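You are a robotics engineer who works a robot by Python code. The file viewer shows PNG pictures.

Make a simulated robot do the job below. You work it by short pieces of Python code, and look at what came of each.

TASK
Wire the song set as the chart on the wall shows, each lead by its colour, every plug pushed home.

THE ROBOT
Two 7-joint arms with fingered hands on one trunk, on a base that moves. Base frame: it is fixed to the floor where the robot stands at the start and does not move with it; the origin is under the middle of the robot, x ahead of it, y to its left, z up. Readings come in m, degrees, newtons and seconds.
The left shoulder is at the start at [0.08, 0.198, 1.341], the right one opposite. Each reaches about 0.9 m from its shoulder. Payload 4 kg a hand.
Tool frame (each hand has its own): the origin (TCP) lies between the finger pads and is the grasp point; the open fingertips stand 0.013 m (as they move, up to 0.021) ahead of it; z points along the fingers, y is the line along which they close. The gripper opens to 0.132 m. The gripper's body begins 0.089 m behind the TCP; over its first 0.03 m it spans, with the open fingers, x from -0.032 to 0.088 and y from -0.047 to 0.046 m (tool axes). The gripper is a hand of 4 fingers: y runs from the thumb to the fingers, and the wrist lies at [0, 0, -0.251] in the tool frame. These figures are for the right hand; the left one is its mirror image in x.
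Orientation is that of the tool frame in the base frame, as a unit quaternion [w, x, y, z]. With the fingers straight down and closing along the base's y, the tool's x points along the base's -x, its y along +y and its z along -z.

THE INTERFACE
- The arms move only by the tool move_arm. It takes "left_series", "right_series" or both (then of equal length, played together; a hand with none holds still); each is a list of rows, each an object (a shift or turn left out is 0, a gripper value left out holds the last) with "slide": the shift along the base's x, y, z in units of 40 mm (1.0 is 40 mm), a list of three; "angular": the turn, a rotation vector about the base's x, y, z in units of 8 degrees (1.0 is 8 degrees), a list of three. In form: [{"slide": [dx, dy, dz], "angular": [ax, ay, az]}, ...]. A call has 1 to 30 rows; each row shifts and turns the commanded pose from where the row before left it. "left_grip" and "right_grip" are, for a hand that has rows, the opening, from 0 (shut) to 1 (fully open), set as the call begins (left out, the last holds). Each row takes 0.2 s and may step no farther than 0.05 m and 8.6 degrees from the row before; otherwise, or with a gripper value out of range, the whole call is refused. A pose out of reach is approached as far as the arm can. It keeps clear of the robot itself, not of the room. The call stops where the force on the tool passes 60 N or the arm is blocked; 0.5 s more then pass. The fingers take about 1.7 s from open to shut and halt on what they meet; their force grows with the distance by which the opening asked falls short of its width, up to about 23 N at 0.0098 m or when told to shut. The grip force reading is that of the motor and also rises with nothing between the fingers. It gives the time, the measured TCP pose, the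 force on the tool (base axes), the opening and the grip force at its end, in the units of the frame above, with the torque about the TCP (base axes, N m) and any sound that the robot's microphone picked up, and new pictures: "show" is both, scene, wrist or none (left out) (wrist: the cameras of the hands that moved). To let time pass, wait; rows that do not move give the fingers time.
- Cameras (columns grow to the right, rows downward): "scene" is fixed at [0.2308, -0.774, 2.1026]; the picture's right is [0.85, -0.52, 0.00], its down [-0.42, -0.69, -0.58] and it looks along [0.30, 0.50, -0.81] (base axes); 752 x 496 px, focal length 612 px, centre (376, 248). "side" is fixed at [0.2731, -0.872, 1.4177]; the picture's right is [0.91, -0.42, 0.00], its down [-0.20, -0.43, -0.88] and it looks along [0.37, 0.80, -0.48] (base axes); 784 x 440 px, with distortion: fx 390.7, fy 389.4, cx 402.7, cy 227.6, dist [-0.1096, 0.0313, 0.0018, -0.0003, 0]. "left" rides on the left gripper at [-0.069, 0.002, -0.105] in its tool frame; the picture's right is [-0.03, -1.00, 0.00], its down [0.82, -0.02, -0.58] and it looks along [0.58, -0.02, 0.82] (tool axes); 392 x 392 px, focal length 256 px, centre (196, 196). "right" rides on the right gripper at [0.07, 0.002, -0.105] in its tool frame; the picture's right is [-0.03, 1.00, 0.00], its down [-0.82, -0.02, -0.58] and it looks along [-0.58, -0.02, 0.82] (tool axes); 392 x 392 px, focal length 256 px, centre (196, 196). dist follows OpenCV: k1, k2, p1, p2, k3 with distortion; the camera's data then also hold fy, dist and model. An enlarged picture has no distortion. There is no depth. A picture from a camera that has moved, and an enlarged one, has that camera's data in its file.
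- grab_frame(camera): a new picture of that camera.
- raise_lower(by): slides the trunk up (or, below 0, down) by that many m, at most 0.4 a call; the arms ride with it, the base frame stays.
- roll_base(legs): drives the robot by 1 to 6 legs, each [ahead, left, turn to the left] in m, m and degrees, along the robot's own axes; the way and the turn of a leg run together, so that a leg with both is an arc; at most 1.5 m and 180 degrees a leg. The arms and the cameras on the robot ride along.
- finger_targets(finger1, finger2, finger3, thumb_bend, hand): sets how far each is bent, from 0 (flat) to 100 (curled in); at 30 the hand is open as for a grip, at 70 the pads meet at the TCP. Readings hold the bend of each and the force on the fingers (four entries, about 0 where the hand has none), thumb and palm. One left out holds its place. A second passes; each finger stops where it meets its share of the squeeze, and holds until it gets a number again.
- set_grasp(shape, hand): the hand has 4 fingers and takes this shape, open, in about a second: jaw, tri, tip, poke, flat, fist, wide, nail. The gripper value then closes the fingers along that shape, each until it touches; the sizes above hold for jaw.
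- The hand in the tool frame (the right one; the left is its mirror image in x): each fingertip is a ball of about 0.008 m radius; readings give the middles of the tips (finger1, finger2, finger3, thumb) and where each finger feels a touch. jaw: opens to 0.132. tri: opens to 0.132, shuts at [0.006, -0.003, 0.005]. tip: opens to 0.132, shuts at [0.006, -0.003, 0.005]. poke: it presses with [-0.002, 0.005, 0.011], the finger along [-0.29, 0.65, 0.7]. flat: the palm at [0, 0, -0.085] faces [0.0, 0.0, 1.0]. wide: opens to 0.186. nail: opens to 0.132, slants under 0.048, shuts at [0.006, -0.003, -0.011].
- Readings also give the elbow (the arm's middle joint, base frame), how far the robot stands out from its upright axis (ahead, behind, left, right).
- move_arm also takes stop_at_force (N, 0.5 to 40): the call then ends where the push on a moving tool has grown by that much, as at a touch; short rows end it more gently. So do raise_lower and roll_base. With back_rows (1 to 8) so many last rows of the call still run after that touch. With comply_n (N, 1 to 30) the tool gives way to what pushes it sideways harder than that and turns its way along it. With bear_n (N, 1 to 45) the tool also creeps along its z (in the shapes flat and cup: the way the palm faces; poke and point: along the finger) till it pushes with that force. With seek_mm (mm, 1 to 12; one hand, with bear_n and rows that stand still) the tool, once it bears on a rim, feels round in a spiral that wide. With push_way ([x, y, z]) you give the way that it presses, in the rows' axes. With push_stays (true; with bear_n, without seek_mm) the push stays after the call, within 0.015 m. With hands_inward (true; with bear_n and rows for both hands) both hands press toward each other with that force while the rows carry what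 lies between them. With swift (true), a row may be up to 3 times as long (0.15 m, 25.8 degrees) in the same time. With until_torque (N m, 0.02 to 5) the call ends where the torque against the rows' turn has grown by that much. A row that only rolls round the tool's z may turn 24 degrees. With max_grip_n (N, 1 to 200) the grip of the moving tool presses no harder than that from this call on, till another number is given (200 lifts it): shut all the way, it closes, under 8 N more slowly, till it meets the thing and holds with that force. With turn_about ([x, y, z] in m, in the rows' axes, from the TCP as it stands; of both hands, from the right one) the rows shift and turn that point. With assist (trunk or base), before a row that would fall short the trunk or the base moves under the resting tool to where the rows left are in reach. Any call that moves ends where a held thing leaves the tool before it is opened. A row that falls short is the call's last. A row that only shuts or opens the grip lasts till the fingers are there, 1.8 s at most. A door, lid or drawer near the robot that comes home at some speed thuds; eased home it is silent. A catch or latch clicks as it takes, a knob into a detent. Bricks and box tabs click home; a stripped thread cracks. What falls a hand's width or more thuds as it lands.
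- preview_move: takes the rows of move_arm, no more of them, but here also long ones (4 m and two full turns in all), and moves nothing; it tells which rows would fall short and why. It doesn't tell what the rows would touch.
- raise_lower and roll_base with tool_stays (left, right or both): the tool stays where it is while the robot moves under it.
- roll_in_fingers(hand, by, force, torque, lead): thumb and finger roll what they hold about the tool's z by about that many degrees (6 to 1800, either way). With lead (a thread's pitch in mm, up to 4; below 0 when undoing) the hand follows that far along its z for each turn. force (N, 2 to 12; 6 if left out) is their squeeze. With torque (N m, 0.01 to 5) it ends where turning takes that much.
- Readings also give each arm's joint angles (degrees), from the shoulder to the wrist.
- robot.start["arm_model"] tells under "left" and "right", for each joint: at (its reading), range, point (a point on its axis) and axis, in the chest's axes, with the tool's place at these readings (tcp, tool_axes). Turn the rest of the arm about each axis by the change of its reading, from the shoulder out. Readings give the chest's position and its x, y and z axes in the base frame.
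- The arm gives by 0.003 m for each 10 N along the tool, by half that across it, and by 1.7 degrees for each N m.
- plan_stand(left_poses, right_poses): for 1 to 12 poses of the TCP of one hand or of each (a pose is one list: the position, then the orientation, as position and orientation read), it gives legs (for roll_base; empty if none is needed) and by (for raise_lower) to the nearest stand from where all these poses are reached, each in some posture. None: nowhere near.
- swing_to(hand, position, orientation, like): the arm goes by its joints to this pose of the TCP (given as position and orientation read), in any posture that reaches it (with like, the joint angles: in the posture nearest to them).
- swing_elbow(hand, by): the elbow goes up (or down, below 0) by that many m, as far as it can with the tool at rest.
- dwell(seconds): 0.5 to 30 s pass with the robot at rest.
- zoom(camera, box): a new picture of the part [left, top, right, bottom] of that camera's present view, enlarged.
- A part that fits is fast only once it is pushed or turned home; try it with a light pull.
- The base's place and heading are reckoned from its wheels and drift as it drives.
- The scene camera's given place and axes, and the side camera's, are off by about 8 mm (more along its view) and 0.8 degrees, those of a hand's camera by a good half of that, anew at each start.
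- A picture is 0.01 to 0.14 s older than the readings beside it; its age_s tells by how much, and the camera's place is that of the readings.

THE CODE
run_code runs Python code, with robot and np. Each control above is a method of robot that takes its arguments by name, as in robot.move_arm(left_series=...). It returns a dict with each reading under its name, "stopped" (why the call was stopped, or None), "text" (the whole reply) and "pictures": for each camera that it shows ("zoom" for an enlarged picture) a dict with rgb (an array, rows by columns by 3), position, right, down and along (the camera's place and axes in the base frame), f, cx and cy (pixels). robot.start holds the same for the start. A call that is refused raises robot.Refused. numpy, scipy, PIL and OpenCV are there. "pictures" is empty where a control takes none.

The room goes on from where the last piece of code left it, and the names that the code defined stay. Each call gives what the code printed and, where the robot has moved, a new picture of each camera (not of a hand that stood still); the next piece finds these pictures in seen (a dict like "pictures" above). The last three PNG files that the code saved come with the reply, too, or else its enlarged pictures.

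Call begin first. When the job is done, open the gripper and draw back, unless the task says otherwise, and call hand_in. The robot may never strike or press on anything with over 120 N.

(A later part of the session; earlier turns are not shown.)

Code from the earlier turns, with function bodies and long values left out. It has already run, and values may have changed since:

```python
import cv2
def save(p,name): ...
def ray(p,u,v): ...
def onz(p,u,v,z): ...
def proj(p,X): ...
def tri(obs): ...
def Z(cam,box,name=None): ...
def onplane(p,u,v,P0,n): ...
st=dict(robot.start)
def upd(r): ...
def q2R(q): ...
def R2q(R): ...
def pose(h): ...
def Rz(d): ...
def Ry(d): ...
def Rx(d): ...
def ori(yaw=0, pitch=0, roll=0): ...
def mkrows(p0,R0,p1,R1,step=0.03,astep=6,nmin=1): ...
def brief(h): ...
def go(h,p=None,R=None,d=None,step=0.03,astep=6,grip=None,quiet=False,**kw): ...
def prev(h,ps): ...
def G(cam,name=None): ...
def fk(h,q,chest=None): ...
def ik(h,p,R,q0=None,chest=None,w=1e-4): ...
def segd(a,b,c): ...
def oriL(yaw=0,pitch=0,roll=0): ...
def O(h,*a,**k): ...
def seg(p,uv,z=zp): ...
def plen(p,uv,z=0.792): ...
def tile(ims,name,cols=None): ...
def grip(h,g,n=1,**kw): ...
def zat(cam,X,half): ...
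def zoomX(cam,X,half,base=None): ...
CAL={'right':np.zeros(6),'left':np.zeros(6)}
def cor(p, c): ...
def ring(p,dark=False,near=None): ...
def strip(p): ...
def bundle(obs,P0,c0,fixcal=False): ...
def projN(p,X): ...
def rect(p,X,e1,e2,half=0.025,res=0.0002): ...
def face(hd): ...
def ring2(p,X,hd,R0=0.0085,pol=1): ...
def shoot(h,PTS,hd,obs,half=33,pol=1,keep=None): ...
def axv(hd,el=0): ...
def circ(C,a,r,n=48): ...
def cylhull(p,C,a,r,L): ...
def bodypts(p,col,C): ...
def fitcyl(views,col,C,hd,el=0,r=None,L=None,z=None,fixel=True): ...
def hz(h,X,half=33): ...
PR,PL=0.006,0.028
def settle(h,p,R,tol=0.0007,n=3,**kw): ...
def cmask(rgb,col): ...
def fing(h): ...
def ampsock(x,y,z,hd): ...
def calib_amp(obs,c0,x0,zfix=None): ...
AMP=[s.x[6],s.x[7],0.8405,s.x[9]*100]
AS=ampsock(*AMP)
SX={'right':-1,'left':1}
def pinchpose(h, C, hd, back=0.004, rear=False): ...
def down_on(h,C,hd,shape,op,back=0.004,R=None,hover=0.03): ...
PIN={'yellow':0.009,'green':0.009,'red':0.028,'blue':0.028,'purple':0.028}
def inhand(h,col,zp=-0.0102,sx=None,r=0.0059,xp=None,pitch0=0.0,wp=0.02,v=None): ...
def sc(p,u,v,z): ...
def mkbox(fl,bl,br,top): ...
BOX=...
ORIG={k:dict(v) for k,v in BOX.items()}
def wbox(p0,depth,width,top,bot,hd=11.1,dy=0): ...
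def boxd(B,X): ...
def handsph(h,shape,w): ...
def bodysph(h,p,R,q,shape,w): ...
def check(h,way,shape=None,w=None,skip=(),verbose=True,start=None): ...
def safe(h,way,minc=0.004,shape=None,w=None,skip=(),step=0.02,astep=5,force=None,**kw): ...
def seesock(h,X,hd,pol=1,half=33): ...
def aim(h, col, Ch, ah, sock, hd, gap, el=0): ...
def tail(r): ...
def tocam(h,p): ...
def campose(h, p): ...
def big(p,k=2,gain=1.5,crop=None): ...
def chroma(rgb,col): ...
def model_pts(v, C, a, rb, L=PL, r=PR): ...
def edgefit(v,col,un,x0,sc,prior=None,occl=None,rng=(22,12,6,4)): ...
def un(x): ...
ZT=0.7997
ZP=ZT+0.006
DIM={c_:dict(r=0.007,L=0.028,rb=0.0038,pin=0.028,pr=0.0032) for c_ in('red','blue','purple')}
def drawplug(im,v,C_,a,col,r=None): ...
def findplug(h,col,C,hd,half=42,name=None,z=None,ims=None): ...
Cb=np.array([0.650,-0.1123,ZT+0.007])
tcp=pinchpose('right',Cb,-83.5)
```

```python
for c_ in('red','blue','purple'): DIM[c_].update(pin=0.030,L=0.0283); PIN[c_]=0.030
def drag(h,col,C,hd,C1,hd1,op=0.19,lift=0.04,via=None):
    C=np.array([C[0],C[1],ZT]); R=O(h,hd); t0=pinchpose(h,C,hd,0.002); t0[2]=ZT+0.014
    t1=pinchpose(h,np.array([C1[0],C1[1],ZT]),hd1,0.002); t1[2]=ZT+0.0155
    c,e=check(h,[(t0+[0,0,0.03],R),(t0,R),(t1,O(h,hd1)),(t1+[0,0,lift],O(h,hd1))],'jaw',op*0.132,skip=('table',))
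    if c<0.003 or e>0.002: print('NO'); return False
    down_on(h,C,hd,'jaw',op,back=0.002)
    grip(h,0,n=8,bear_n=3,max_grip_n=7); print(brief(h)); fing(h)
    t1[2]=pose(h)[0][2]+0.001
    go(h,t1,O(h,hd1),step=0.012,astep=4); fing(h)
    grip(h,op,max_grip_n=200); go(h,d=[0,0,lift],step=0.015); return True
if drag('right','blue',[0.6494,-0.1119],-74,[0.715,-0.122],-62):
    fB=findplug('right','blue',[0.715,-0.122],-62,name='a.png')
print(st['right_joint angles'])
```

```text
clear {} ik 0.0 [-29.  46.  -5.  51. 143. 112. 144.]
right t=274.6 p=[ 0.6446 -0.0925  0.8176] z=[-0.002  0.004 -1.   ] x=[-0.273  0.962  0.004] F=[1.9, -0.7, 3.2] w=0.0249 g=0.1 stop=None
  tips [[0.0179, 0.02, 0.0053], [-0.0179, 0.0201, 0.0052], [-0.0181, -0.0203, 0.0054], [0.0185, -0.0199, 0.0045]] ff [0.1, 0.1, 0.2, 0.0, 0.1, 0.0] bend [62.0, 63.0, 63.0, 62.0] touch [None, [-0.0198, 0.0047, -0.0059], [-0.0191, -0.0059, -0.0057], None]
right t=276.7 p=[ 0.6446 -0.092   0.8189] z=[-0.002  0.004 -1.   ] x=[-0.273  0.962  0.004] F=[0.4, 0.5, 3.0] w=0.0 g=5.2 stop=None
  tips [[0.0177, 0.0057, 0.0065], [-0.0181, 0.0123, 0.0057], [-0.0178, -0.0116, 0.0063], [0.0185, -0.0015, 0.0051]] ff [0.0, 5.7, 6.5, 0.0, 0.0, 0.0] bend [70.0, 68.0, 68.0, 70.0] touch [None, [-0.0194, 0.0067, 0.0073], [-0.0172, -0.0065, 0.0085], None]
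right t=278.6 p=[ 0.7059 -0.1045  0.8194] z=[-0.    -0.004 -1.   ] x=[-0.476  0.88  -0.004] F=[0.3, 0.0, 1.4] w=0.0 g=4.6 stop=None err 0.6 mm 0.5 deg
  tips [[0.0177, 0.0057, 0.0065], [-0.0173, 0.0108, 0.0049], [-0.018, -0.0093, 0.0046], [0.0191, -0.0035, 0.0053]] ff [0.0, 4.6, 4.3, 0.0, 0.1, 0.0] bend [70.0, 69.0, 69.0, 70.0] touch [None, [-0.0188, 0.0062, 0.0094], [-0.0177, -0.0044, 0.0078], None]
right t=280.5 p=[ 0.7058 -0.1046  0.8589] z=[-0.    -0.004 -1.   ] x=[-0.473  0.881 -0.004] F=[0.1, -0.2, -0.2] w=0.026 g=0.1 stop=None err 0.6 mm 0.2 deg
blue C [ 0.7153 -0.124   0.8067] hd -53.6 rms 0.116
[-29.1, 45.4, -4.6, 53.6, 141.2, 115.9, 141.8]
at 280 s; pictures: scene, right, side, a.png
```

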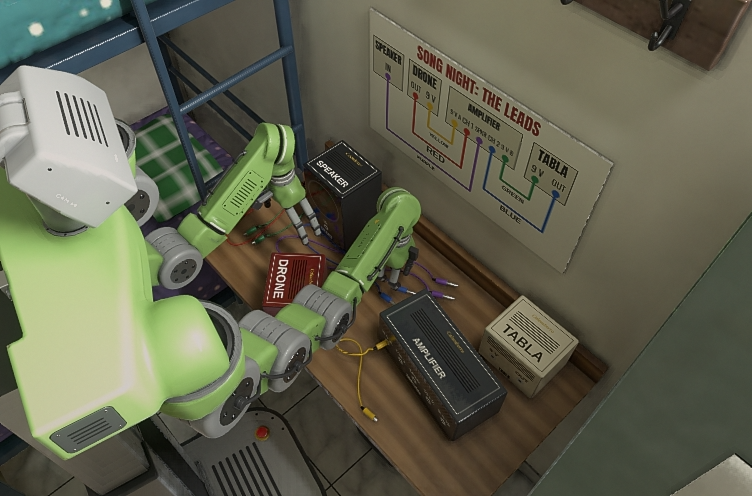

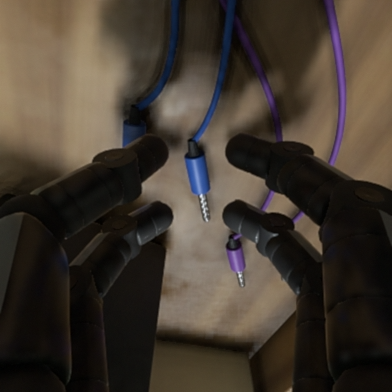

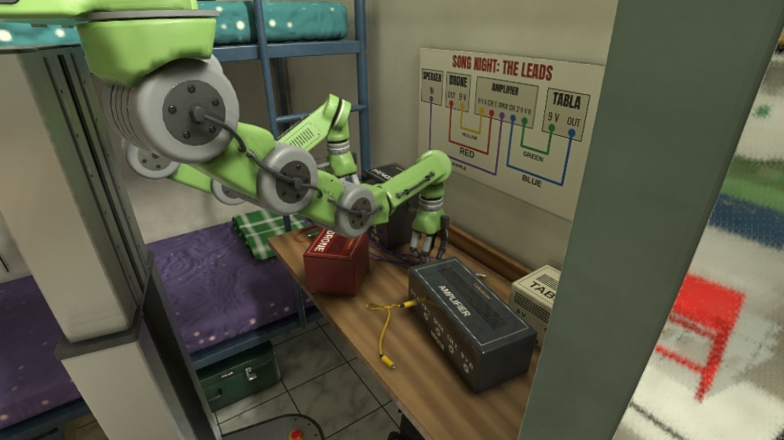

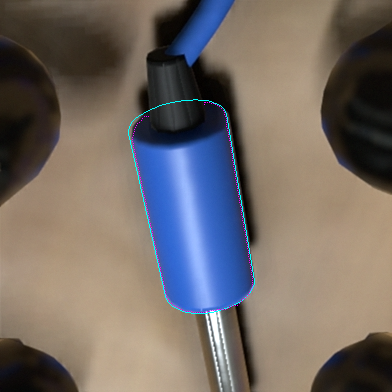

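```python
safe('right',[([0.69,-0.115,0.94],ori(-62))]); upd(robot.set_grasp(shape='jaw',hand='right'))
b=cor(G('right'),CAL['right'])
def blobs(b,col,z=None):
    m=cv2.morphologyEx(cmask(b['rgb'],col),cv2.MORPH_OPEN,np.ones((7,7),np.uint8)); n,lab,stt,cen=cv2.connectedComponentsWithStats(m); out=[]
    z=ZT+DIM[col]['r'] if z is None else z
    for i in range(1,n):
        if stt[i,4]<70: continue
        yy,xx=np.nonzero(lab==i); X=np.array([onz(b,u+.5,v+.5,z) for u,v in zip(xx[::3],yy[::3])]); c_=X.mean(0)
        w,vv=np.linalg.eigh(np.cov(X[:,:2].T)); out.append((c_,np.degrees(np.arctan2(vv[1,1],vv[0,1])))); print(col,c_,round(out[-1][1]),stt[i,4])
    return out
bl=blobs(b,'blue'); pl=blobs(b,'purple')
```

```text
clear {} ik 0.0 [-29.  40.   3.  68. 124. 143. 124.]
right t=281.9 p=[ 0.6885 -0.1152  0.937 ] z=[ 0.001 -0.003 -1.   ] x=[-0.476  0.88  -0.003] F=[0.2, -0.2, 0.6] w=0.0261 g=0.1 stop=None err 3.4 mm 0.4 deg
blue [ 0.6871 -0.0368  0.8067] 130 223
blue [ 0.6672 -0.1226  0.8067] 106 525
blue [ 0.7136 -0.1231  0.8067] 128 450
blue [ 0.8118 -0.1583  0.8067] 132 223
blue [ 0.7817 -0.1843  0.8067] 131 176
purple [ 0.8121 -0.1586  0.8067] 132 313
purple [ 0.7818 -0.1847  0.8067] 133 272
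at 283 s; pictures: scene, right, side
```

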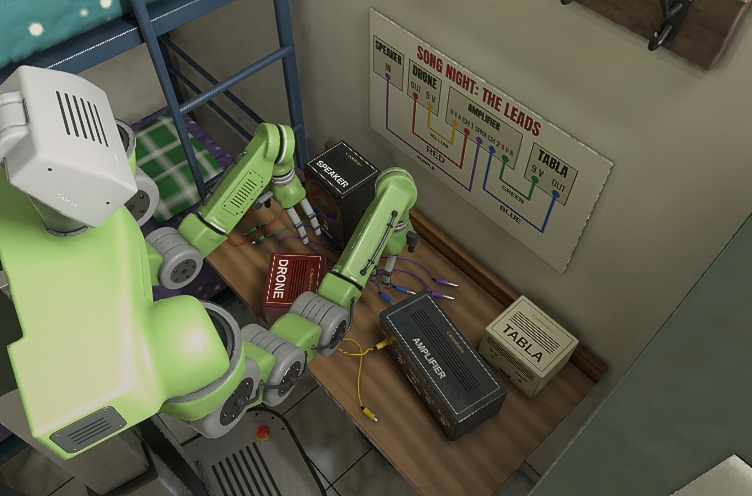

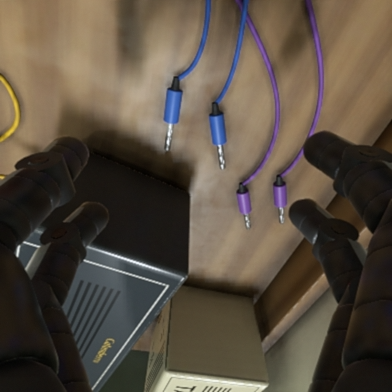

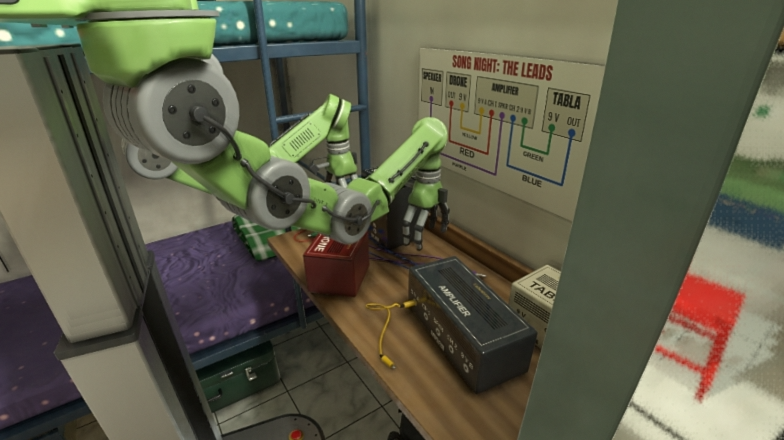

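```python
grip('right',0.18)
if drag('right','blue',[0.7148,-0.1238],-54,[0.732,-0.143],-54,op=0.18,lift=0.11):
    upd(robot.set_grasp(shape='jaw',hand='right'))
    b=cor(G('right'),CAL['right']); bl=blobs(b,'blue')
```

```text
clear {'amp': (0.022, 'hand', 3, 0.43)} ik 0.0 [-26.  44.   2.  58. 132. 132. 122.]
right t=292.2 p=[ 0.7025 -0.109   0.8166] z=[ 0.003  0.001 -1.   ] x=[-0.584  0.812 -0.001] F=[-0.2, 0.4, 0.4] w=0.0227 g=0.1 stop=None
  tips [[0.0177, 0.0202, 0.0053], [-0.0182, 0.0198, 0.0052], [-0.0174, -0.02, 0.0064], [0.0191, -0.019, 0.0049]] ff [0.1, 0.1, 0.0, 0.0, 0.1, 0.0] bend [63.0, 63.0, 63.0, 63.0] touch [None, [-0.0188, 0.0062, 0.0094], [-0.0177, -0.0044, 0.0078], None]
right t=294.9 p=[ 0.7035 -0.1075  0.8184] z=[ 0.001  0.002 -1.   ] x=[-0.591  0.806  0.001] F=[-0.3, -0.1, 3.7] w=0.0 g=5.1 stop=None
  tips [[0.0177, 0.0078, 0.0068], [-0.0185, 0.01, 0.004], [-0.0181, -0.0101, 0.0042], [0.0191, -0.0026, 0.0059]] ff [0.0, 3.9, 4.2, 0.0, 0.1, 0.0] bend [69.0, 70.0, 69.0, 70.0] touch [None, [-0.0196, 0.0048, 0.0069], [-0.0186, -0.0057, 0.0066], None]
right t=296.0 p=[ 0.7201 -0.1261  0.8181] z=[-0.009  0.005 -1.   ] x=[-0.584  0.812  0.009] F=[-0.6, 0.7, 4.8] w=0.0 g=5.2 stop=None err 1.5 mm 0.6 deg
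  tips [[0.0177, 0.0078, 0.0068], [-0.0179, 0.0085, 0.0043], [-0.0181, -0.0101, 0.0042], [0.0191, -0.0026, 0.0059]] ff [0.0, 4.9, 4.9, 0.1, 0.0, 0.0] bend [69.0, 70.0, 69.0, 70.0] touch [None, [-0.0186, 0.0046, 0.0068], [-0.0179, -0.0058, 0.0068], None]
right t=300.3 p=[ 0.7197 -0.126   0.9299] z=[-0.007  0.004 -1.   ] x=[-0.584  0.812  0.007] F=[0.4, -0.3, -0.5] w=0.023 g=0.1 stop=None err 1.8 mm 0.1 deg
blue [ 0.6663 -0.1233  0.8067] 109 682
blue [ 0.7287 -0.1445  0.8067] 131 483
blue [ 0.8126 -0.1598  0.8067] 131 268
blue [ 0.782  -0.1852  0.8067] 129 230
at 301 s; pictures: scene, right, side
```

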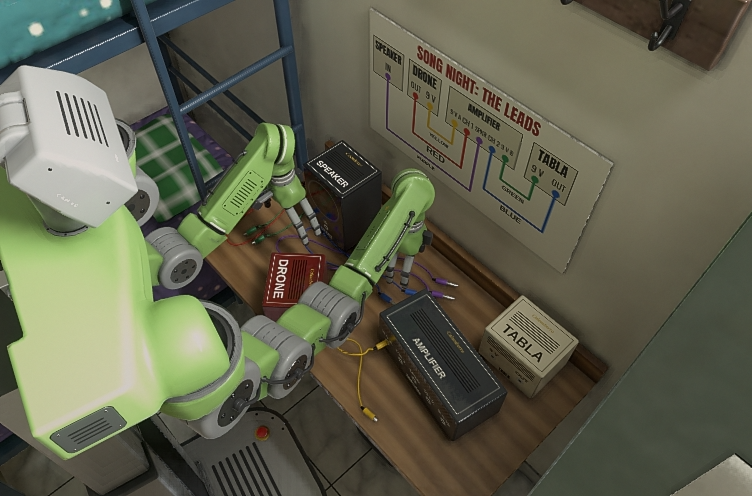

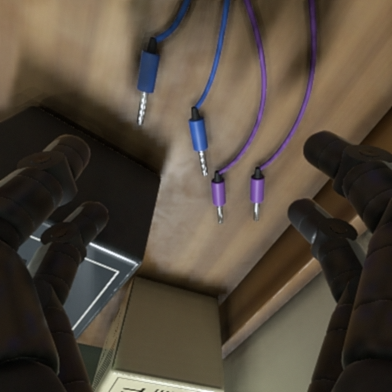

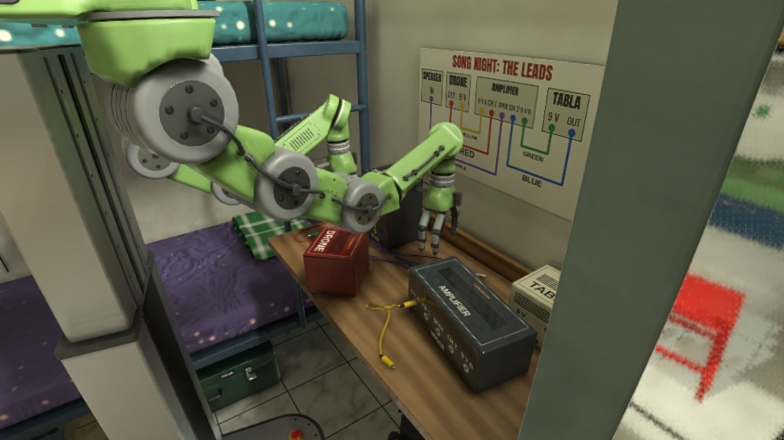

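```python
safe('left',[([0.52,0.24,1.0],oriL(20,3))])
D=BOX['drone']; hdg=D['hd']+90
way=[([0.66,-0.13,0.98],ori(-30)),([0.55,-0.10,0.98],ori(15)),([D['c'][0],D['c'][1],0.97],ori(hdg))]
if safe('right',way,astep=7):
    upd(robot.set_grasp(shape='wide',hand='right')); print(brief('right'),st['right_joint angles']); fing('right')
    b=cor(G('right'),CAL['right']); im=big(b,2,1)
    def boxc(B,z):
        a=axv(B['hd']); l=axv(B['hd']+90); c_=np.r_[B['c'],z]
        return np.array([c_+a*B['d']/2*i+l*B['w']/2*j for i,j in[(-1,-1),(-1,1),(1,1),(1,-1)]])
    cv2.polylines(im,[np.round(np.c_[projN(b,boxc(D,0.91))]*2).astype(np.int32)],True,(0,255,255),1); tile([im],'a.png')
```

```text
clear {} ik 0.0 [ 37. -26.  81.  65. 109. 162.   2.]
left t=304.5 p=[0.518  0.2383 0.9968] z=[ 0.049  0.013 -0.999] x=[0.938 0.343 0.05 ] F=[-0.3, -0.5, 0.4] w=0.1297 g=0.0 stop=None err 4.1 mm 0.3 deg
clear {'amp': (0.018, 'hand', 0, 0.2)} ik 0.0 [-54.  -3.  60.  59. 112. 157.  20.]
right t=309.5 p=[ 0.47   -0.0205  0.9698] z=[-0.006 -0.005 -1.   ] x=[-0.571 -0.821  0.008] F=[0.3, 0.3, 0.5] w=0.1309 g=0.1 stop=None err 2.3 mm 0.6 deg
right t=310.4 p=[ 0.4705 -0.021   0.97  ] z=[-0.005 -0.003 -1.   ] x=[-0.575 -0.818  0.005] F=[0.4, -1.1, -0.1] w=0.1854 g=0.1 stop=None [-54.0, -2.7, 56.0, 61.5, 115.2, 153.8, 23.8]
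  tips [[0.0182, 0.1017, -0.0127], [-0.018, 0.1, -0.0124], [-0.0173, -0.1013, -0.0113], [0.0196, -0.1003, -0.0129]] ff [0.0, 0.1, 0.0, 0.0, 0.0, 0.0] bend [3.0, 3.0, 3.0, 0.0] touch [None, [-0.0186, 0.0046, 0.0068], [-0.0179, -0.0058, 0.0068], None]
at 310 s; pictures: scene, right, left, side, a.png
```

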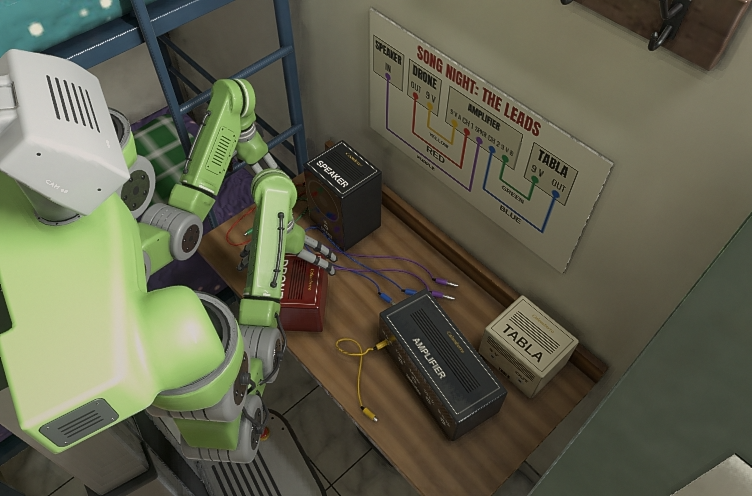

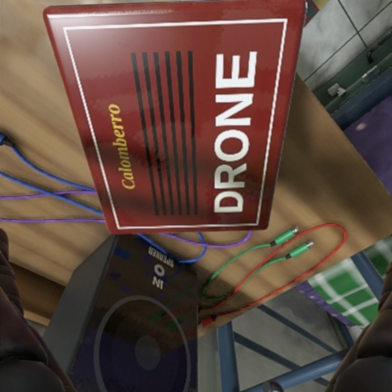

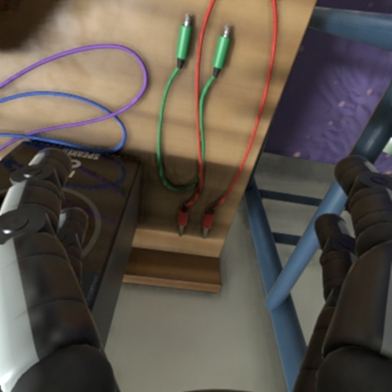

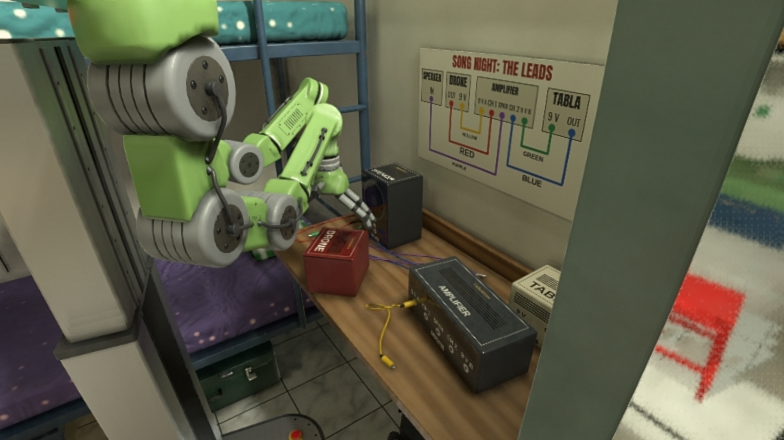

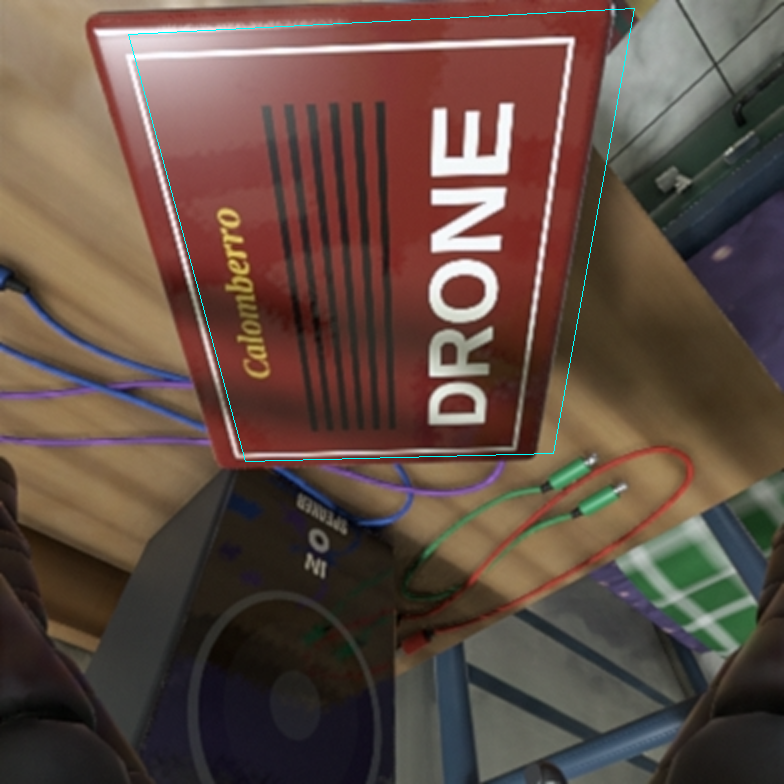

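```python
cs=[onz(b,u/2,v/2,0.908) for u,v in [(538,458),(218,470),(86,12),(622,2)]]; print(cs)
Dn=mkbox(cs[0],cs[1],cs[2],0.911); print(Dn); off=Dn['c']-D['c']; BOX['drone']=Dn
Rg=ori(Dn['hd']+90); pg=np.r_[Dn['c'],0.875]
tg=np.r_[ORIG['drone']['c']+off+[-0.007,0.004],0.875]; Rt=ori(ORIG['drone']['hd']+(Dn['hd']-D['hd'])+90)
check('right',[(pg,Rg),(tg,Rt)],'jaw',0.186,skip=('drone',))
go('right',np.r_[Dn['c'],0.95],Rg); settle('right',np.r_[Dn['c'],0.95],Rg)
r=go('right',pg,Rg,step=0.01,stop_at_force=4)
if not r['stopped']:
    grip('right',0,n=10,max_grip_n=200); print(brief('right')); fing('right')
```

```text
[array([0.4677, 0.0791, 0.908 ]), array([0.5827, 0.0026, 0.908 ]), array([ 0.489 , -0.1275,  0.908 ]), array([ 0.378 , -0.0468,  0.908 ])]
{'c': array([ 0.4784, -0.0242]), 'hd': np.float64(-34.70363988480687), 'd': np.float64(0.1381042963965903), 'w': np.float64(0.16030623878867686), 'top': 0.911, 'bot': 0.8}
clear {} ik 0.0 [-45. -12.  55.  58. 136. 126. -13.]
right t=311.2 p=[ 0.4782 -0.0244  0.9495] z=[ 0.006  0.001 -1.   ] x=[-0.566 -0.825 -0.004] F=[-0.6, -0.7, -0.3] w=0.1846 g=0.0 stop=None err 0.6 mm 0.4 deg
right t=314.6 p=[ 0.4785 -0.0224  0.8748] z=[-0.003  0.001 -1.   ] x=[-0.566 -0.825  0.001] F=[0.0, -1.0, -0.1] w=0.1846 g=0.0 stop=None err 1.8 mm 0.3 deg
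right t=317.1 p=[ 0.4782 -0.0223  0.8767] z=[-0.005  0.004 -1.   ] x=[-0.567 -0.824 -0.001] F=[-0.2, -1.2, 4.1] w=0.1656 g=5.3 stop=None
  tips [[0.0177, 0.0835, -0.0025], [-0.0184, 0.0846, -0.0011], [-0.0181, -0.0881, -0.0045], [0.0185, -0.0918, -0.0069]] ff [5.4, 5.4, 7.7, 0.0, 3.6, 0.0] bend [21.0, 21.0, 17.0, 0.0] touch [[0.0186, 0.0637, -0.0421], [-0.0179, 0.0635, -0.0427], [-0.018, -0.0656, -0.0425], [0.0184, -0.0661, -0.0427]]
at 317 s; pictures: scene, right, side
```

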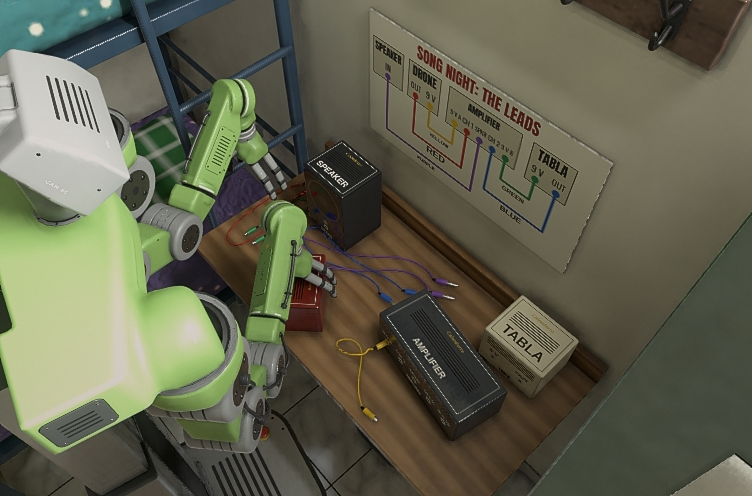

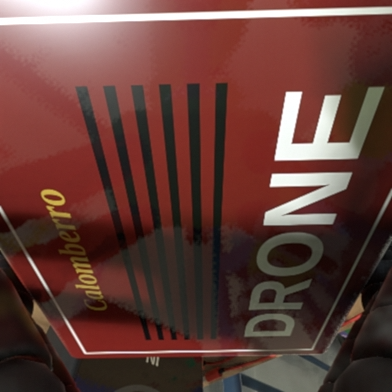

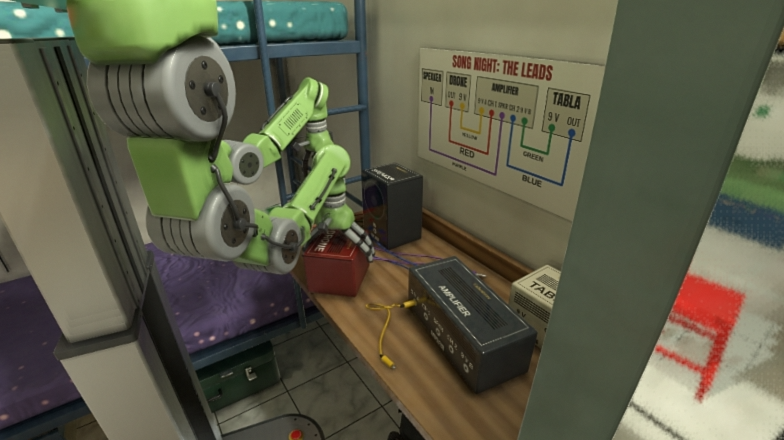

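```python
for k in('amp','tabla','drone'): BOX[k]['top']=0.921
BOX['spk']['top']=1.02
cs=[onz(b,u/2,v/2,0.918) for u,v in [(538,458),(218,470),(86,12),(622,2)]]; Dn=mkbox(cs[0],cs[1],cs[2],0.921); print(Dn)
grip('right',1.0,n=2); go('right',np.r_[Dn['c'],0.902],Rg,step=0.01)
grip('right',0,n=10,max_grip_n=200); upd(robot.dwell(seconds=1)); print(brief('right')); fing('right')
```

```text
{'c': array([ 0.4753, -0.0273]), 'hd': np.float64(-34.70363988480687), 'd': np.float64(0.12967346913213798), 'w': np.float64(0.15052005368144256), 'top': 0.921, 'bot': 0.8}
right t=320.1 p=[ 0.473  -0.0268  0.9005] z=[-0.005  0.002 -1.   ] x=[-0.566 -0.825  0.002] F=[-0.3, 0.2, -0.3] w=0.1861 g=0.1 stop=None err 2.8 mm 0.4 deg
right t=325.2 p=[ 0.4738 -0.0257  0.9021] z=[-0.002  0.004 -1.   ] x=[-0.566 -0.825 -0.002] F=[-1.5, -0.4, 3.8] w=0.1259 g=22.8 stop=None
  tips [[0.0183, 0.0675, 0.0056], [-0.0175, 0.067, 0.0058], [-0.0185, -0.0743, 0.0025], [0.0199, -0.0763, 0.0023]] ff [25.5, 25.6, 21.7, 0.0, 27.9, 0.1] bend [34.0, 34.0, 30.0, 31.0] touch [[0.0179, 0.0619, -0.0183], [-0.0181, 0.0613, -0.0178], [-0.0181, -0.0678, -0.0194], [0.0173, -0.0681, -0.0183]]
at 325 s; pictures: scene, right, side
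```

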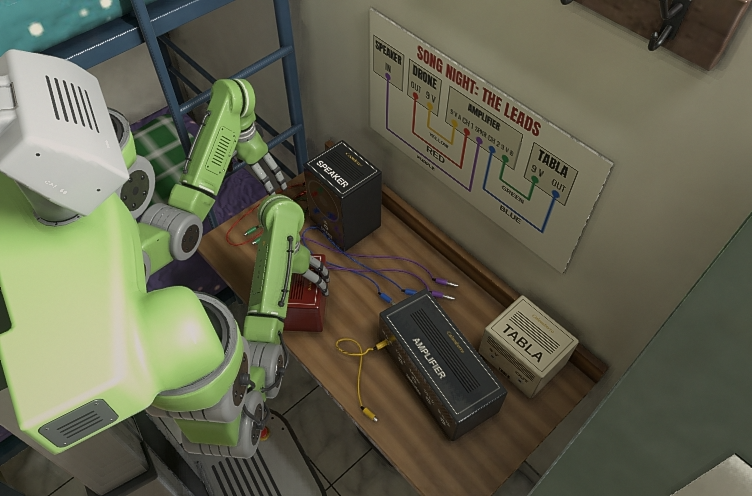

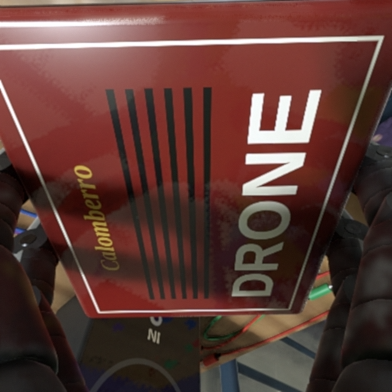

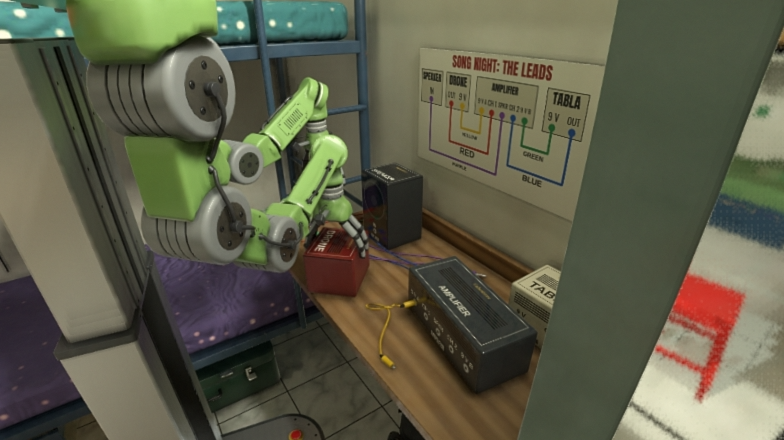

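```python
P,R=pose('right'); dsp=np.r_[ORIG['drone']['c']-D['c']+[-0.006,0.004],0.001]; rot=ORIG['drone']['hd']-D['hd']
go('right',P+dsp*0.4,Rz(rot*0.4)@R,step=0.004,astep=2.5); fing('right'); save(zat('side',[0.49,-0.06,0.86],50),'a.png')
if np.linalg.norm(st['right_ft_force'])<20 and not st['stopped']:
    go('right',P+dsp,Rz(rot)@R,step=0.004,astep=2.5); fing('right')
    grip('right',1.0,n=3); go('right',d=[0,0,0.06],step=0.015)
    b=cor(G('right'),CAL['right']); tile([big(b,2,1)],'b.png')
```

```text
right t=327.2 p=[ 0.4813 -0.0477  0.9021] z=[-0.008 -0.003 -1.   ] x=[-0.273 -0.962  0.005] F=[-6.2, 5.6, 3.5] w=0.1254 g=22.9 stop=None err 2.7 mm 1.0 deg
  tips [[0.0174, 0.0678, 0.0056], [-0.0175, 0.067, 0.0058], [-0.0185, -0.0743, 0.0025], [0.0193, -0.0745, 0.0026]] ff [27.4, 26.7, 20.2, 0.0, 24.9, 0.0] bend [34.0, 34.0, 30.0, 32.0] touch [[0.0177, 0.0617, -0.0166], [-0.0185, 0.0625, -0.017], [-0.0176, -0.0677, -0.0181], [0.0196, -0.0676, -0.018]]
right t=330.1 p=[ 0.4956 -0.0872  0.9039] z=[-0.01  -0.003 -1.   ] x=[ 0.248 -0.969  0.   ] F=[-8.0, 5.9, 3.3] w=0.1252 g=23.1 stop=None err 2.0 mm 0.4 deg
  tips [[0.0174, 0.0678, 0.0056], [-0.0175, 0.067, 0.0058], [-0.0185, -0.0743, 0.0025], [0.018, -0.0736, 0.0035]] ff [27.3, 26.1, 19.0, 0.1, 25.8, 0.0] bend [34.0, 34.0, 30.0, 32.0] touch [[0.0183, 0.0617, -0.0159], [-0.0177, 0.0614, -0.0156], [-0.0175, -0.0677, -0.0175], [0.0181, -0.0677, -0.0169]]
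right t=334.8 p=[ 0.4986 -0.0887  0.9628] z=[-0.002  0.001 -1.   ] x=[ 0.262 -0.965 -0.002] F=[-0.1, -0.5, 0.1] w=0.1855 g=0.1 stop=None err 4.8 mm 1.0 deg
at 335 s; pictures: scene, right, side, a.png, b.png
```

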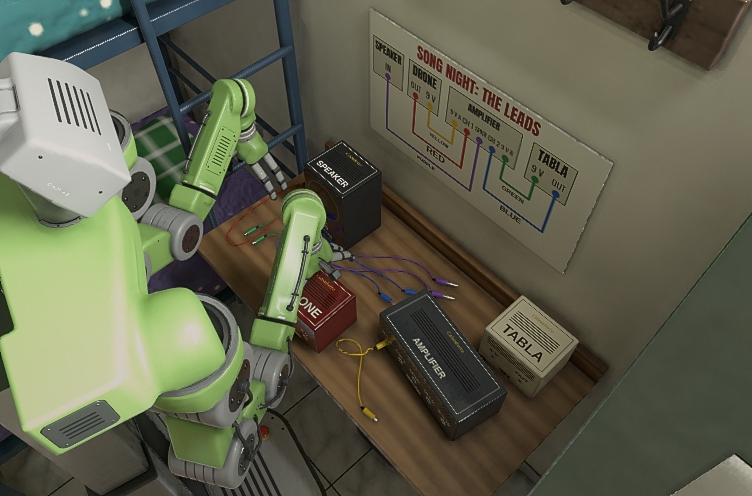

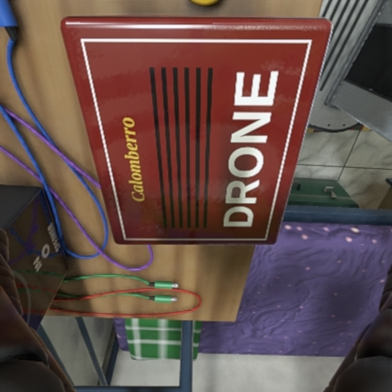

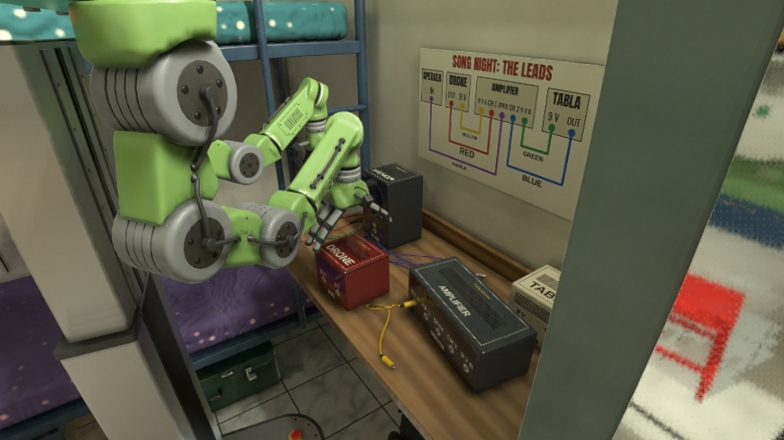

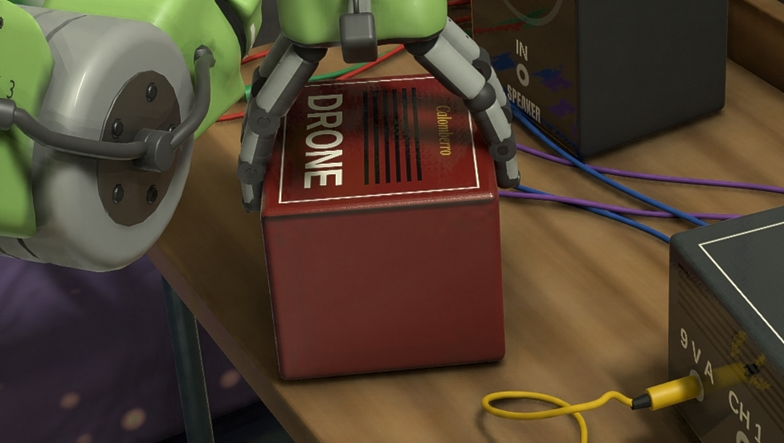

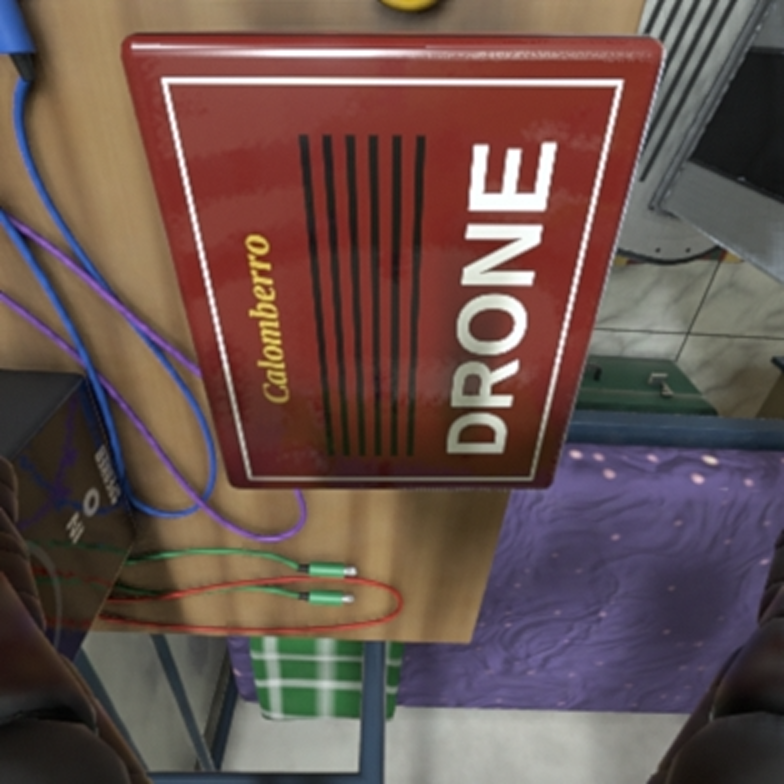

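```python
cs=[onz(b,u/2,v/2,0.918) for u,v in [(551,488),(228,488),(120,33),(665,38)]]; Dn=mkbox(cs[0],cs[1],cs[2],0.921); print(Dn); BOX['drone']=Dn
upd(robot.set_grasp(shape='jaw',hand='right'))
if safe('right',[([0.53,-0.15,0.98],ori(60)),([0.53,-0.22,0.98],ori(14))],astep=7):
    r=upd(robot.roll_base(legs=[[-0.12,0,0]])); print(r['stopped'],st['robot x, y, heading'],st['left_position'],st['right_position'])
n_,e1,_=face(Dn['hd']); fc=np.r_[Dn['c'],0.8405]-n_*0.065
DS={'OUT':fc-e1*0.035,'9V':fc+e1*0.035}
obs=[]
for p,R in [(np.r_[(fc-n_*0.06)[:2],0.88],ori(14,5)),(np.r_[(fc-n_*0.05+e1*0.02)[:2],0.86],ori(14,25))]:
    if safe('right',[(p,R)]): print(shoot('right',DS,Dn['hd'],obs))
_,PP,res=bundle(obs,DS,CAL['right'],fixcal=True); print(PP,res.std())
for k in DS: print(k,seesock('right',DS[k],Dn['hd'])['z'])
```

```text
{'c': array([ 0.4983, -0.0841]), 'hd': np.float64(13.21733053999479), 'd': np.float64(0.12912736385283002), 'w': np.float64(0.14960106777004242), 'top': 0.921, 'bot': 0.8}
clear {'drone': (0.031, 'hand', 0, 0.17)} ik 0.0 [-26. -27.  72.  72. 107. 162.  29.]
right t=339.5 p=[ 0.53   -0.2198  0.9793] z=[-0.004  0.001 -1.   ] x=[-0.969 -0.248  0.004] F=[0.2, -0.3, 0.4] w=0.132 g=0.0 stop=None err 0.7 mm 0.4 deg
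None [0.0132, -0.1797, -0.3] [0.3951, 0.2381, 0.9993] [0.4065, -0.2206, 0.9804]
clear {'drone': (0.032, 'hand', 0, 0.9)} ik 0.0 [-44.  -9.  32.  86. 128. 134.  69.]
right t=343.5 p=[ 0.3791 -0.1129  0.8776] z=[ 0.082  0.022 -0.996] x=[-0.966 -0.243 -0.085] F=[0.3, -0.5, 0.7] w=0.132 g=0.1 stop=None err 3.5 mm 0.2 deg
[('OUT', 0.95, np.float64(8.93)), ('9V', 0.92, np.float64(8.91))]
clear {'drone': (0.024, 'hand', 0, 1.0)} ik 0.0 [-48. -26.  36.  93. 136.  99.  93.]
right t=345.5 p=[ 0.3906 -0.1285  0.8627] z=[ 0.415  0.099 -0.905] x=[-0.878 -0.216 -0.426] F=[-0.7, -0.2, 0.4] w=0.132 g=0.1 stop=None err 3.0 mm 0.4 deg
[('OUT', 0.91, np.float64(8.81)), ('9V', 0.87, np.float64(8.81))]
{'9V': array([ 0.4398, -0.1333,  0.8437]), 'OUT': array([ 0.4237, -0.0666,  0.844 ])} 0.11748887403964606
ring score 0.91 rms 0.013 on face [ 0.4269 -0.0647  0.8421] on z [ 0.4296 -0.063   0.8405] by size [ 0.4236 -0.0667  0.844 ] rad 8.81
OUT [ 0.4296 -0.063   0.8405]
ring score 0.87 rms 0.015 on face [ 0.4429 -0.1327  0.8419] on z [ 0.4456 -0.1324  0.8405] by size [ 0.4393 -0.1331  0.8439] rad 8.81
9V [ 0.4456 -0.1324  0.8405]
at 346 s; pictures: scene, right, left, side, 549_zoom.png, 551_zoom.png, 553_zoom.png
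```

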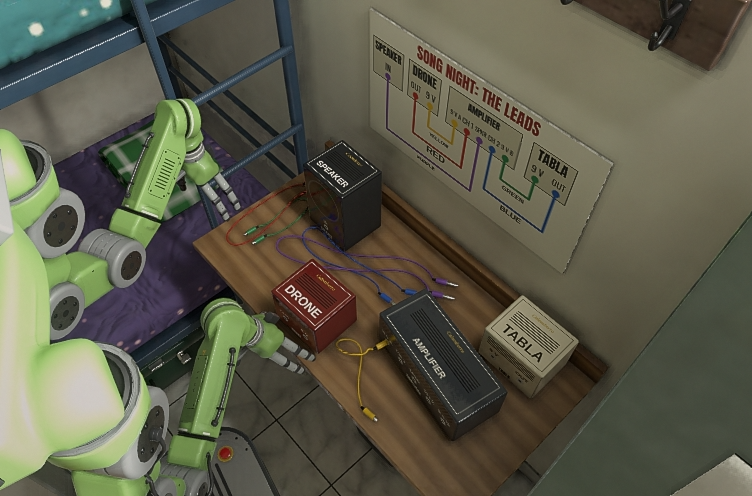

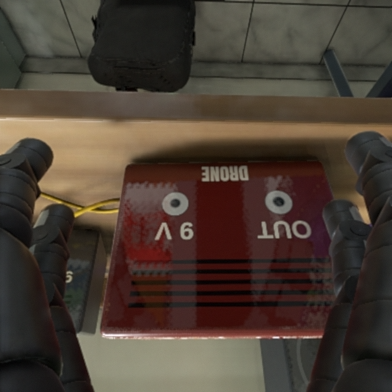

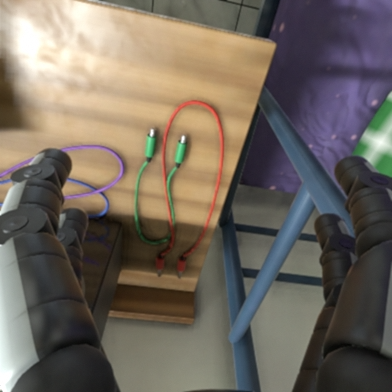

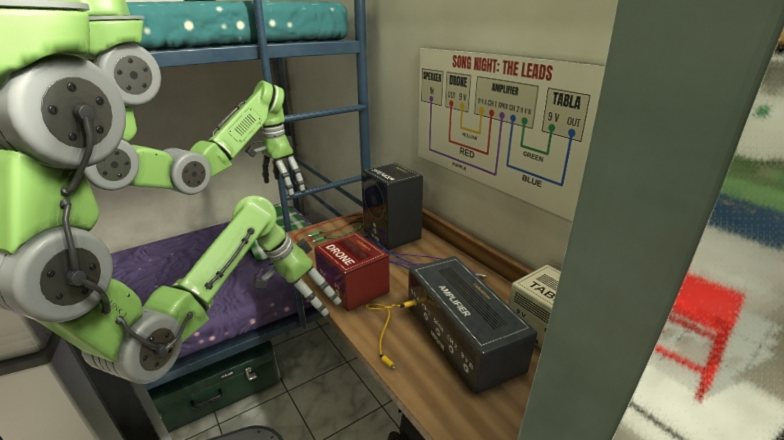

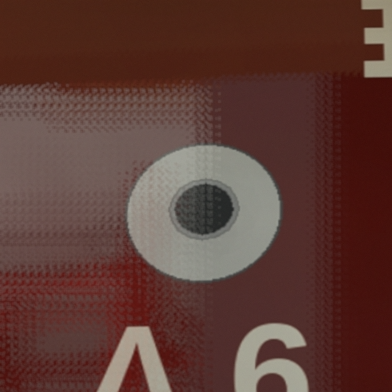

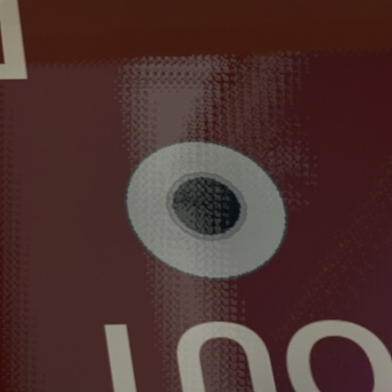

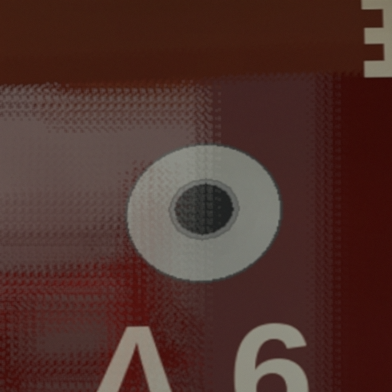

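```python
DS={k:v.copy() for k,v in PP.items()}; DHD=float(np.degrees(np.arctan2(*(DS['OUT']-DS['9V'])[1::-1])))-90; print(DHD)
R0=0.00865
def seesock(h,X,hd,pol=1,half=33,z=None,quiet=False):
    z=hz(h,X,half) if z is None else z
    uv,sc_,rad,rms,Xc=ring2(z,X,hd,pol=pol)
    o,d=ray(z,*uv); Xz=o+d*(X[2]-o[2])/d[2]
    Xr=o+(Xc-o)*R0/rad if pol>0 else Xc
    if not quiet: print('ring score',round(sc_,2),'rms',round(rms*1000,3),'on face',Xc,'on z',Xz,'by size',Xr)
    return dict(face=Xc,z=Xz,size=Xr,ok=sc_>0.45 and rms<0.0001,pic=z)
def touchz(h):
    idx=(1,2); t=st.get(h+'_touch'); 
    return float(np.mean([t[i][2] for i in idx if t[i] is not None]))
def inhand(h,col,x0=None,zp=None,v=None,quiet=False):
    sx=SX[h]; D=DIM[col]; xp=sx*0.018; zp=touchz(h)+0.0004 if zp is None else zp
    if v is None:
        P,R=pose(h); v=hz(h,P+R@[xp+sx*(0.014 if D['pin']<0.02 else 0.02),0,zp],50)
    t=tocam(h,v); tips=np.array(st[h+'_fingertips'])[1:3]
    def occl(Pm,p):
        o=np.zeros(len(p),bool)
        for T in tips:
            for k in np.linspace(0,1,4):
                c_=T+k*np.array([0,np.sign(T[1])*0.02,-0.01]); o|=np.linalg.norm(p-proj(t,c_),axis=1)<0.0092*t['f']/np.linalg.norm(c_-t['position'])
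        return o
    def un(x):
        a=np.array([sx,x[2],x[3]]); a/=np.linalg.norm(a); return np.array([xp,x[0],x[4]])+a*x[1],a,x[5],D['L'],D['r']
    pri=lambda x:[(x[4]-zp)/0.001*0.06,(x[3])/0.05*0.02,(x[2])/0.1*0.02]
    best=None
    for s0 in ([0.002,0.006] if x0 is None else [x0[1]]):
      for rb in (0.0038,D['r']):
        xi=np.r_[tips[:,1].mean(),s0,0,0,zp,rb] if x0 is None else np.r_[x0[:5],rb]
        x,im,med,cnt=edgefit(t,col,un,xi,[1e-3,1e-3,.03,.03,1e-3,1e-3],prior=pri,occl=occl)
        score=med+0.02*min(abs(x[5]-0.0038),abs(x[5]-D['r']+0.0002))*1000+0.002*(60-sum(cnt))
        if best is None or score<best[0]: best=(score,x,im,med,cnt)
    _,x,im,med,cnt=best; C_,a=un(x)[:2]
    if not quiet: print('in hand y,s,z mm',(x[[0,1,4]]*1000).round(1),'touch z',round(zp*1000,1),'yaw/pitch',np.degrees(x[2:4]).round(1),'rb',round(x[5]*1000,1),'med',round(med,3),cnt)
    return dict(C=C_,a=a,im=im,x=x,v=v)
def pick(h,col,C,hd,op=0.185,back=0.006,name='a.png',hdh=None,zt=None):
    # the hand is above the plug, shape nail
    zt=ZT if zt is None else zt; D=DIM[col]; ims=[]
    R=O(h,hd if hdh is None else hdh); t=pinchpose(h,np.array([C[0],C[1],zt]),hd,back); t[2]=zt+0.03
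    c_,e=check(h,[(t+[0,0,0.02],R),(t-[0,0,0.033],R)],'nail',op*0.132,skip=('table',))
    if c_<0.002 or e>0.002: print('NO'); return None
    go(h,t+[0,0,0.02],R,grip=op,quiet=True); go(h,t,R,quiet=True,stop_at_force=4)
    f=findplug(h,col,C,hd,half=48,ims=ims,z=zt+D['r'])
    if np.linalg.norm(f['C'][:2]-np.array(C[:2]))>0.015 or f['rms']>0.2: tile(ims,name); print('plug not where expected'); return None
    Pc,_=campose(h,f['v']); dP=pose(h)[0]-Pc
    R=O(h,f['hd'] if hdh is None else hdh); t=pinchpose(h,f['C']+dP,f['hd'],back); t[2]=zt+0.012
    go(h,t,R,quiet=True,stop_at_force=4); settle(h,t,R,tol=0.001,n=2)
    go(h,t-[0,0,0.012],R,quiet=True,step=0.003,stop_at_force=4)
    for i in range(4):
        grip(h,op,n=4,bear_n=3)
        if st[h+'_ft_force'][2]>2.0 and max(st[h+'_finger forces'][:4])>0.6: break
    print(brief(h)); fing(h)
    if pose(h)[0][2]>zt-0.0005: print('touched too high'); tile(ims+[G(h)],name); return None
    grip(h,0,n=10,bear_n=3,max_grip_n=5); fing(h)
    i0=inhand(h,col); ims.append(i0['im'])
    go(h,d=[0,0,0.02],step=0.005,quiet=True); grip(h,0,n=5,max_grip_n=14); print(brief(h)); fing(h)
    i1=inhand(h,col); ims.append(i1['im']); tile(ims,name); return i1
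safe('right',[([0.38,-0.22,0.90],ori(0,10)),([0.46,-0.34,0.90],ori(-60,0))],astep=7)
upd(robot.set_grasp(shape='nail',hand='right')); grip('right',0.185)
b=cor(G('right'),CAL['right']); yl=blobs(b,'yellow')
```

```text
13.63401149895735
clear {'drone': (0.012, 'hand', 1, 0.22)} ik 0.0 [ -6.  -7.  32.  91. 114. 155.  89.]
right t=349.3 p=[ 0.4577 -0.3414  0.8985] z=[ 0.  0. -1.] x=[-0.502  0.865  0.   ] F=[0.0, 0.4, 0.5] w=0.132 g=0.0 stop=None err 3.1 mm 0.2 deg
yellow [ 0.4783 -0.3562  0.8057] 107 391
at 353 s; pictures: scene, right, side
```

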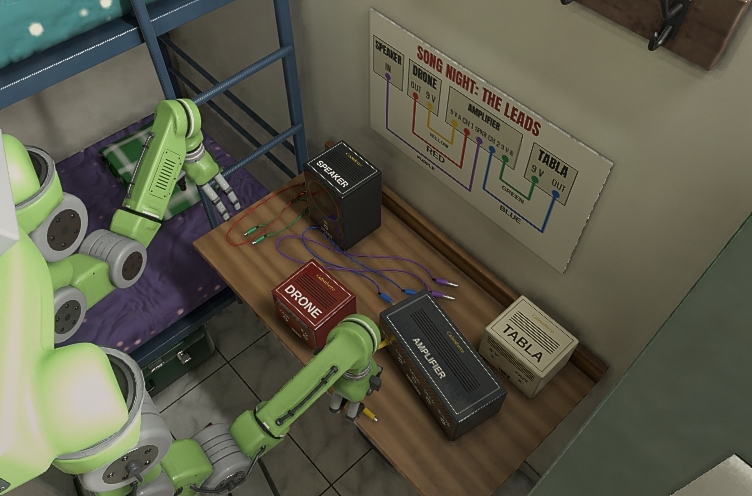

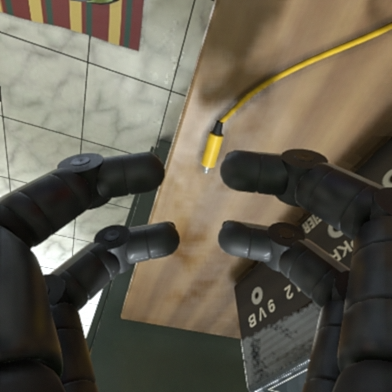

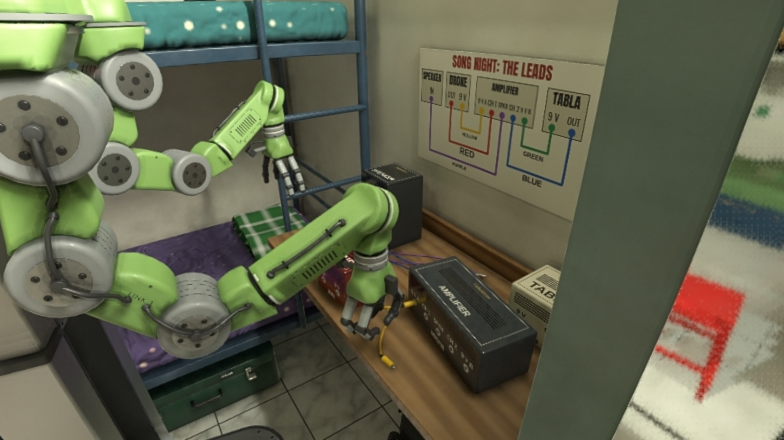

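```python
ih=pick('right','yellow',[0.4783,-0.3562],-73)
```

```text
clear {} ik 0.0 [ -7.  -5.  25.  79. 137. 124. 127.]
yellow C [ 0.4794 -0.3552  0.8057] hd -74.5 rms 0.144
right t=363.0 p=[ 0.4743 -0.3296  0.7999] z=[ 0.006  0.005 -1.   ] x=[-0.272  0.962  0.003] F=[1.5, 0.5, 3.7] w=0.0236 g=0.1 stop=None
  tips [[0.0178, 0.0198, -0.0095], [-0.0177, 0.0198, -0.0109], [-0.0182, -0.02, -0.0113], [0.0184, -0.0202, -0.0109]] ff [0.1, 0.0, 0.1, 0.1, 0.0, 0.1] bend [68.0, 68.0, 68.0, 53.0] touch [[0.0183, 0.0617, -0.0159], [-0.0177, 0.0614, -0.0156], [-0.0175, -0.0677, -0.0175], [0.0181, -0.0677, -0.0169]]
touched too high
at 363 s; pictures: scene, right, side, a.png
```

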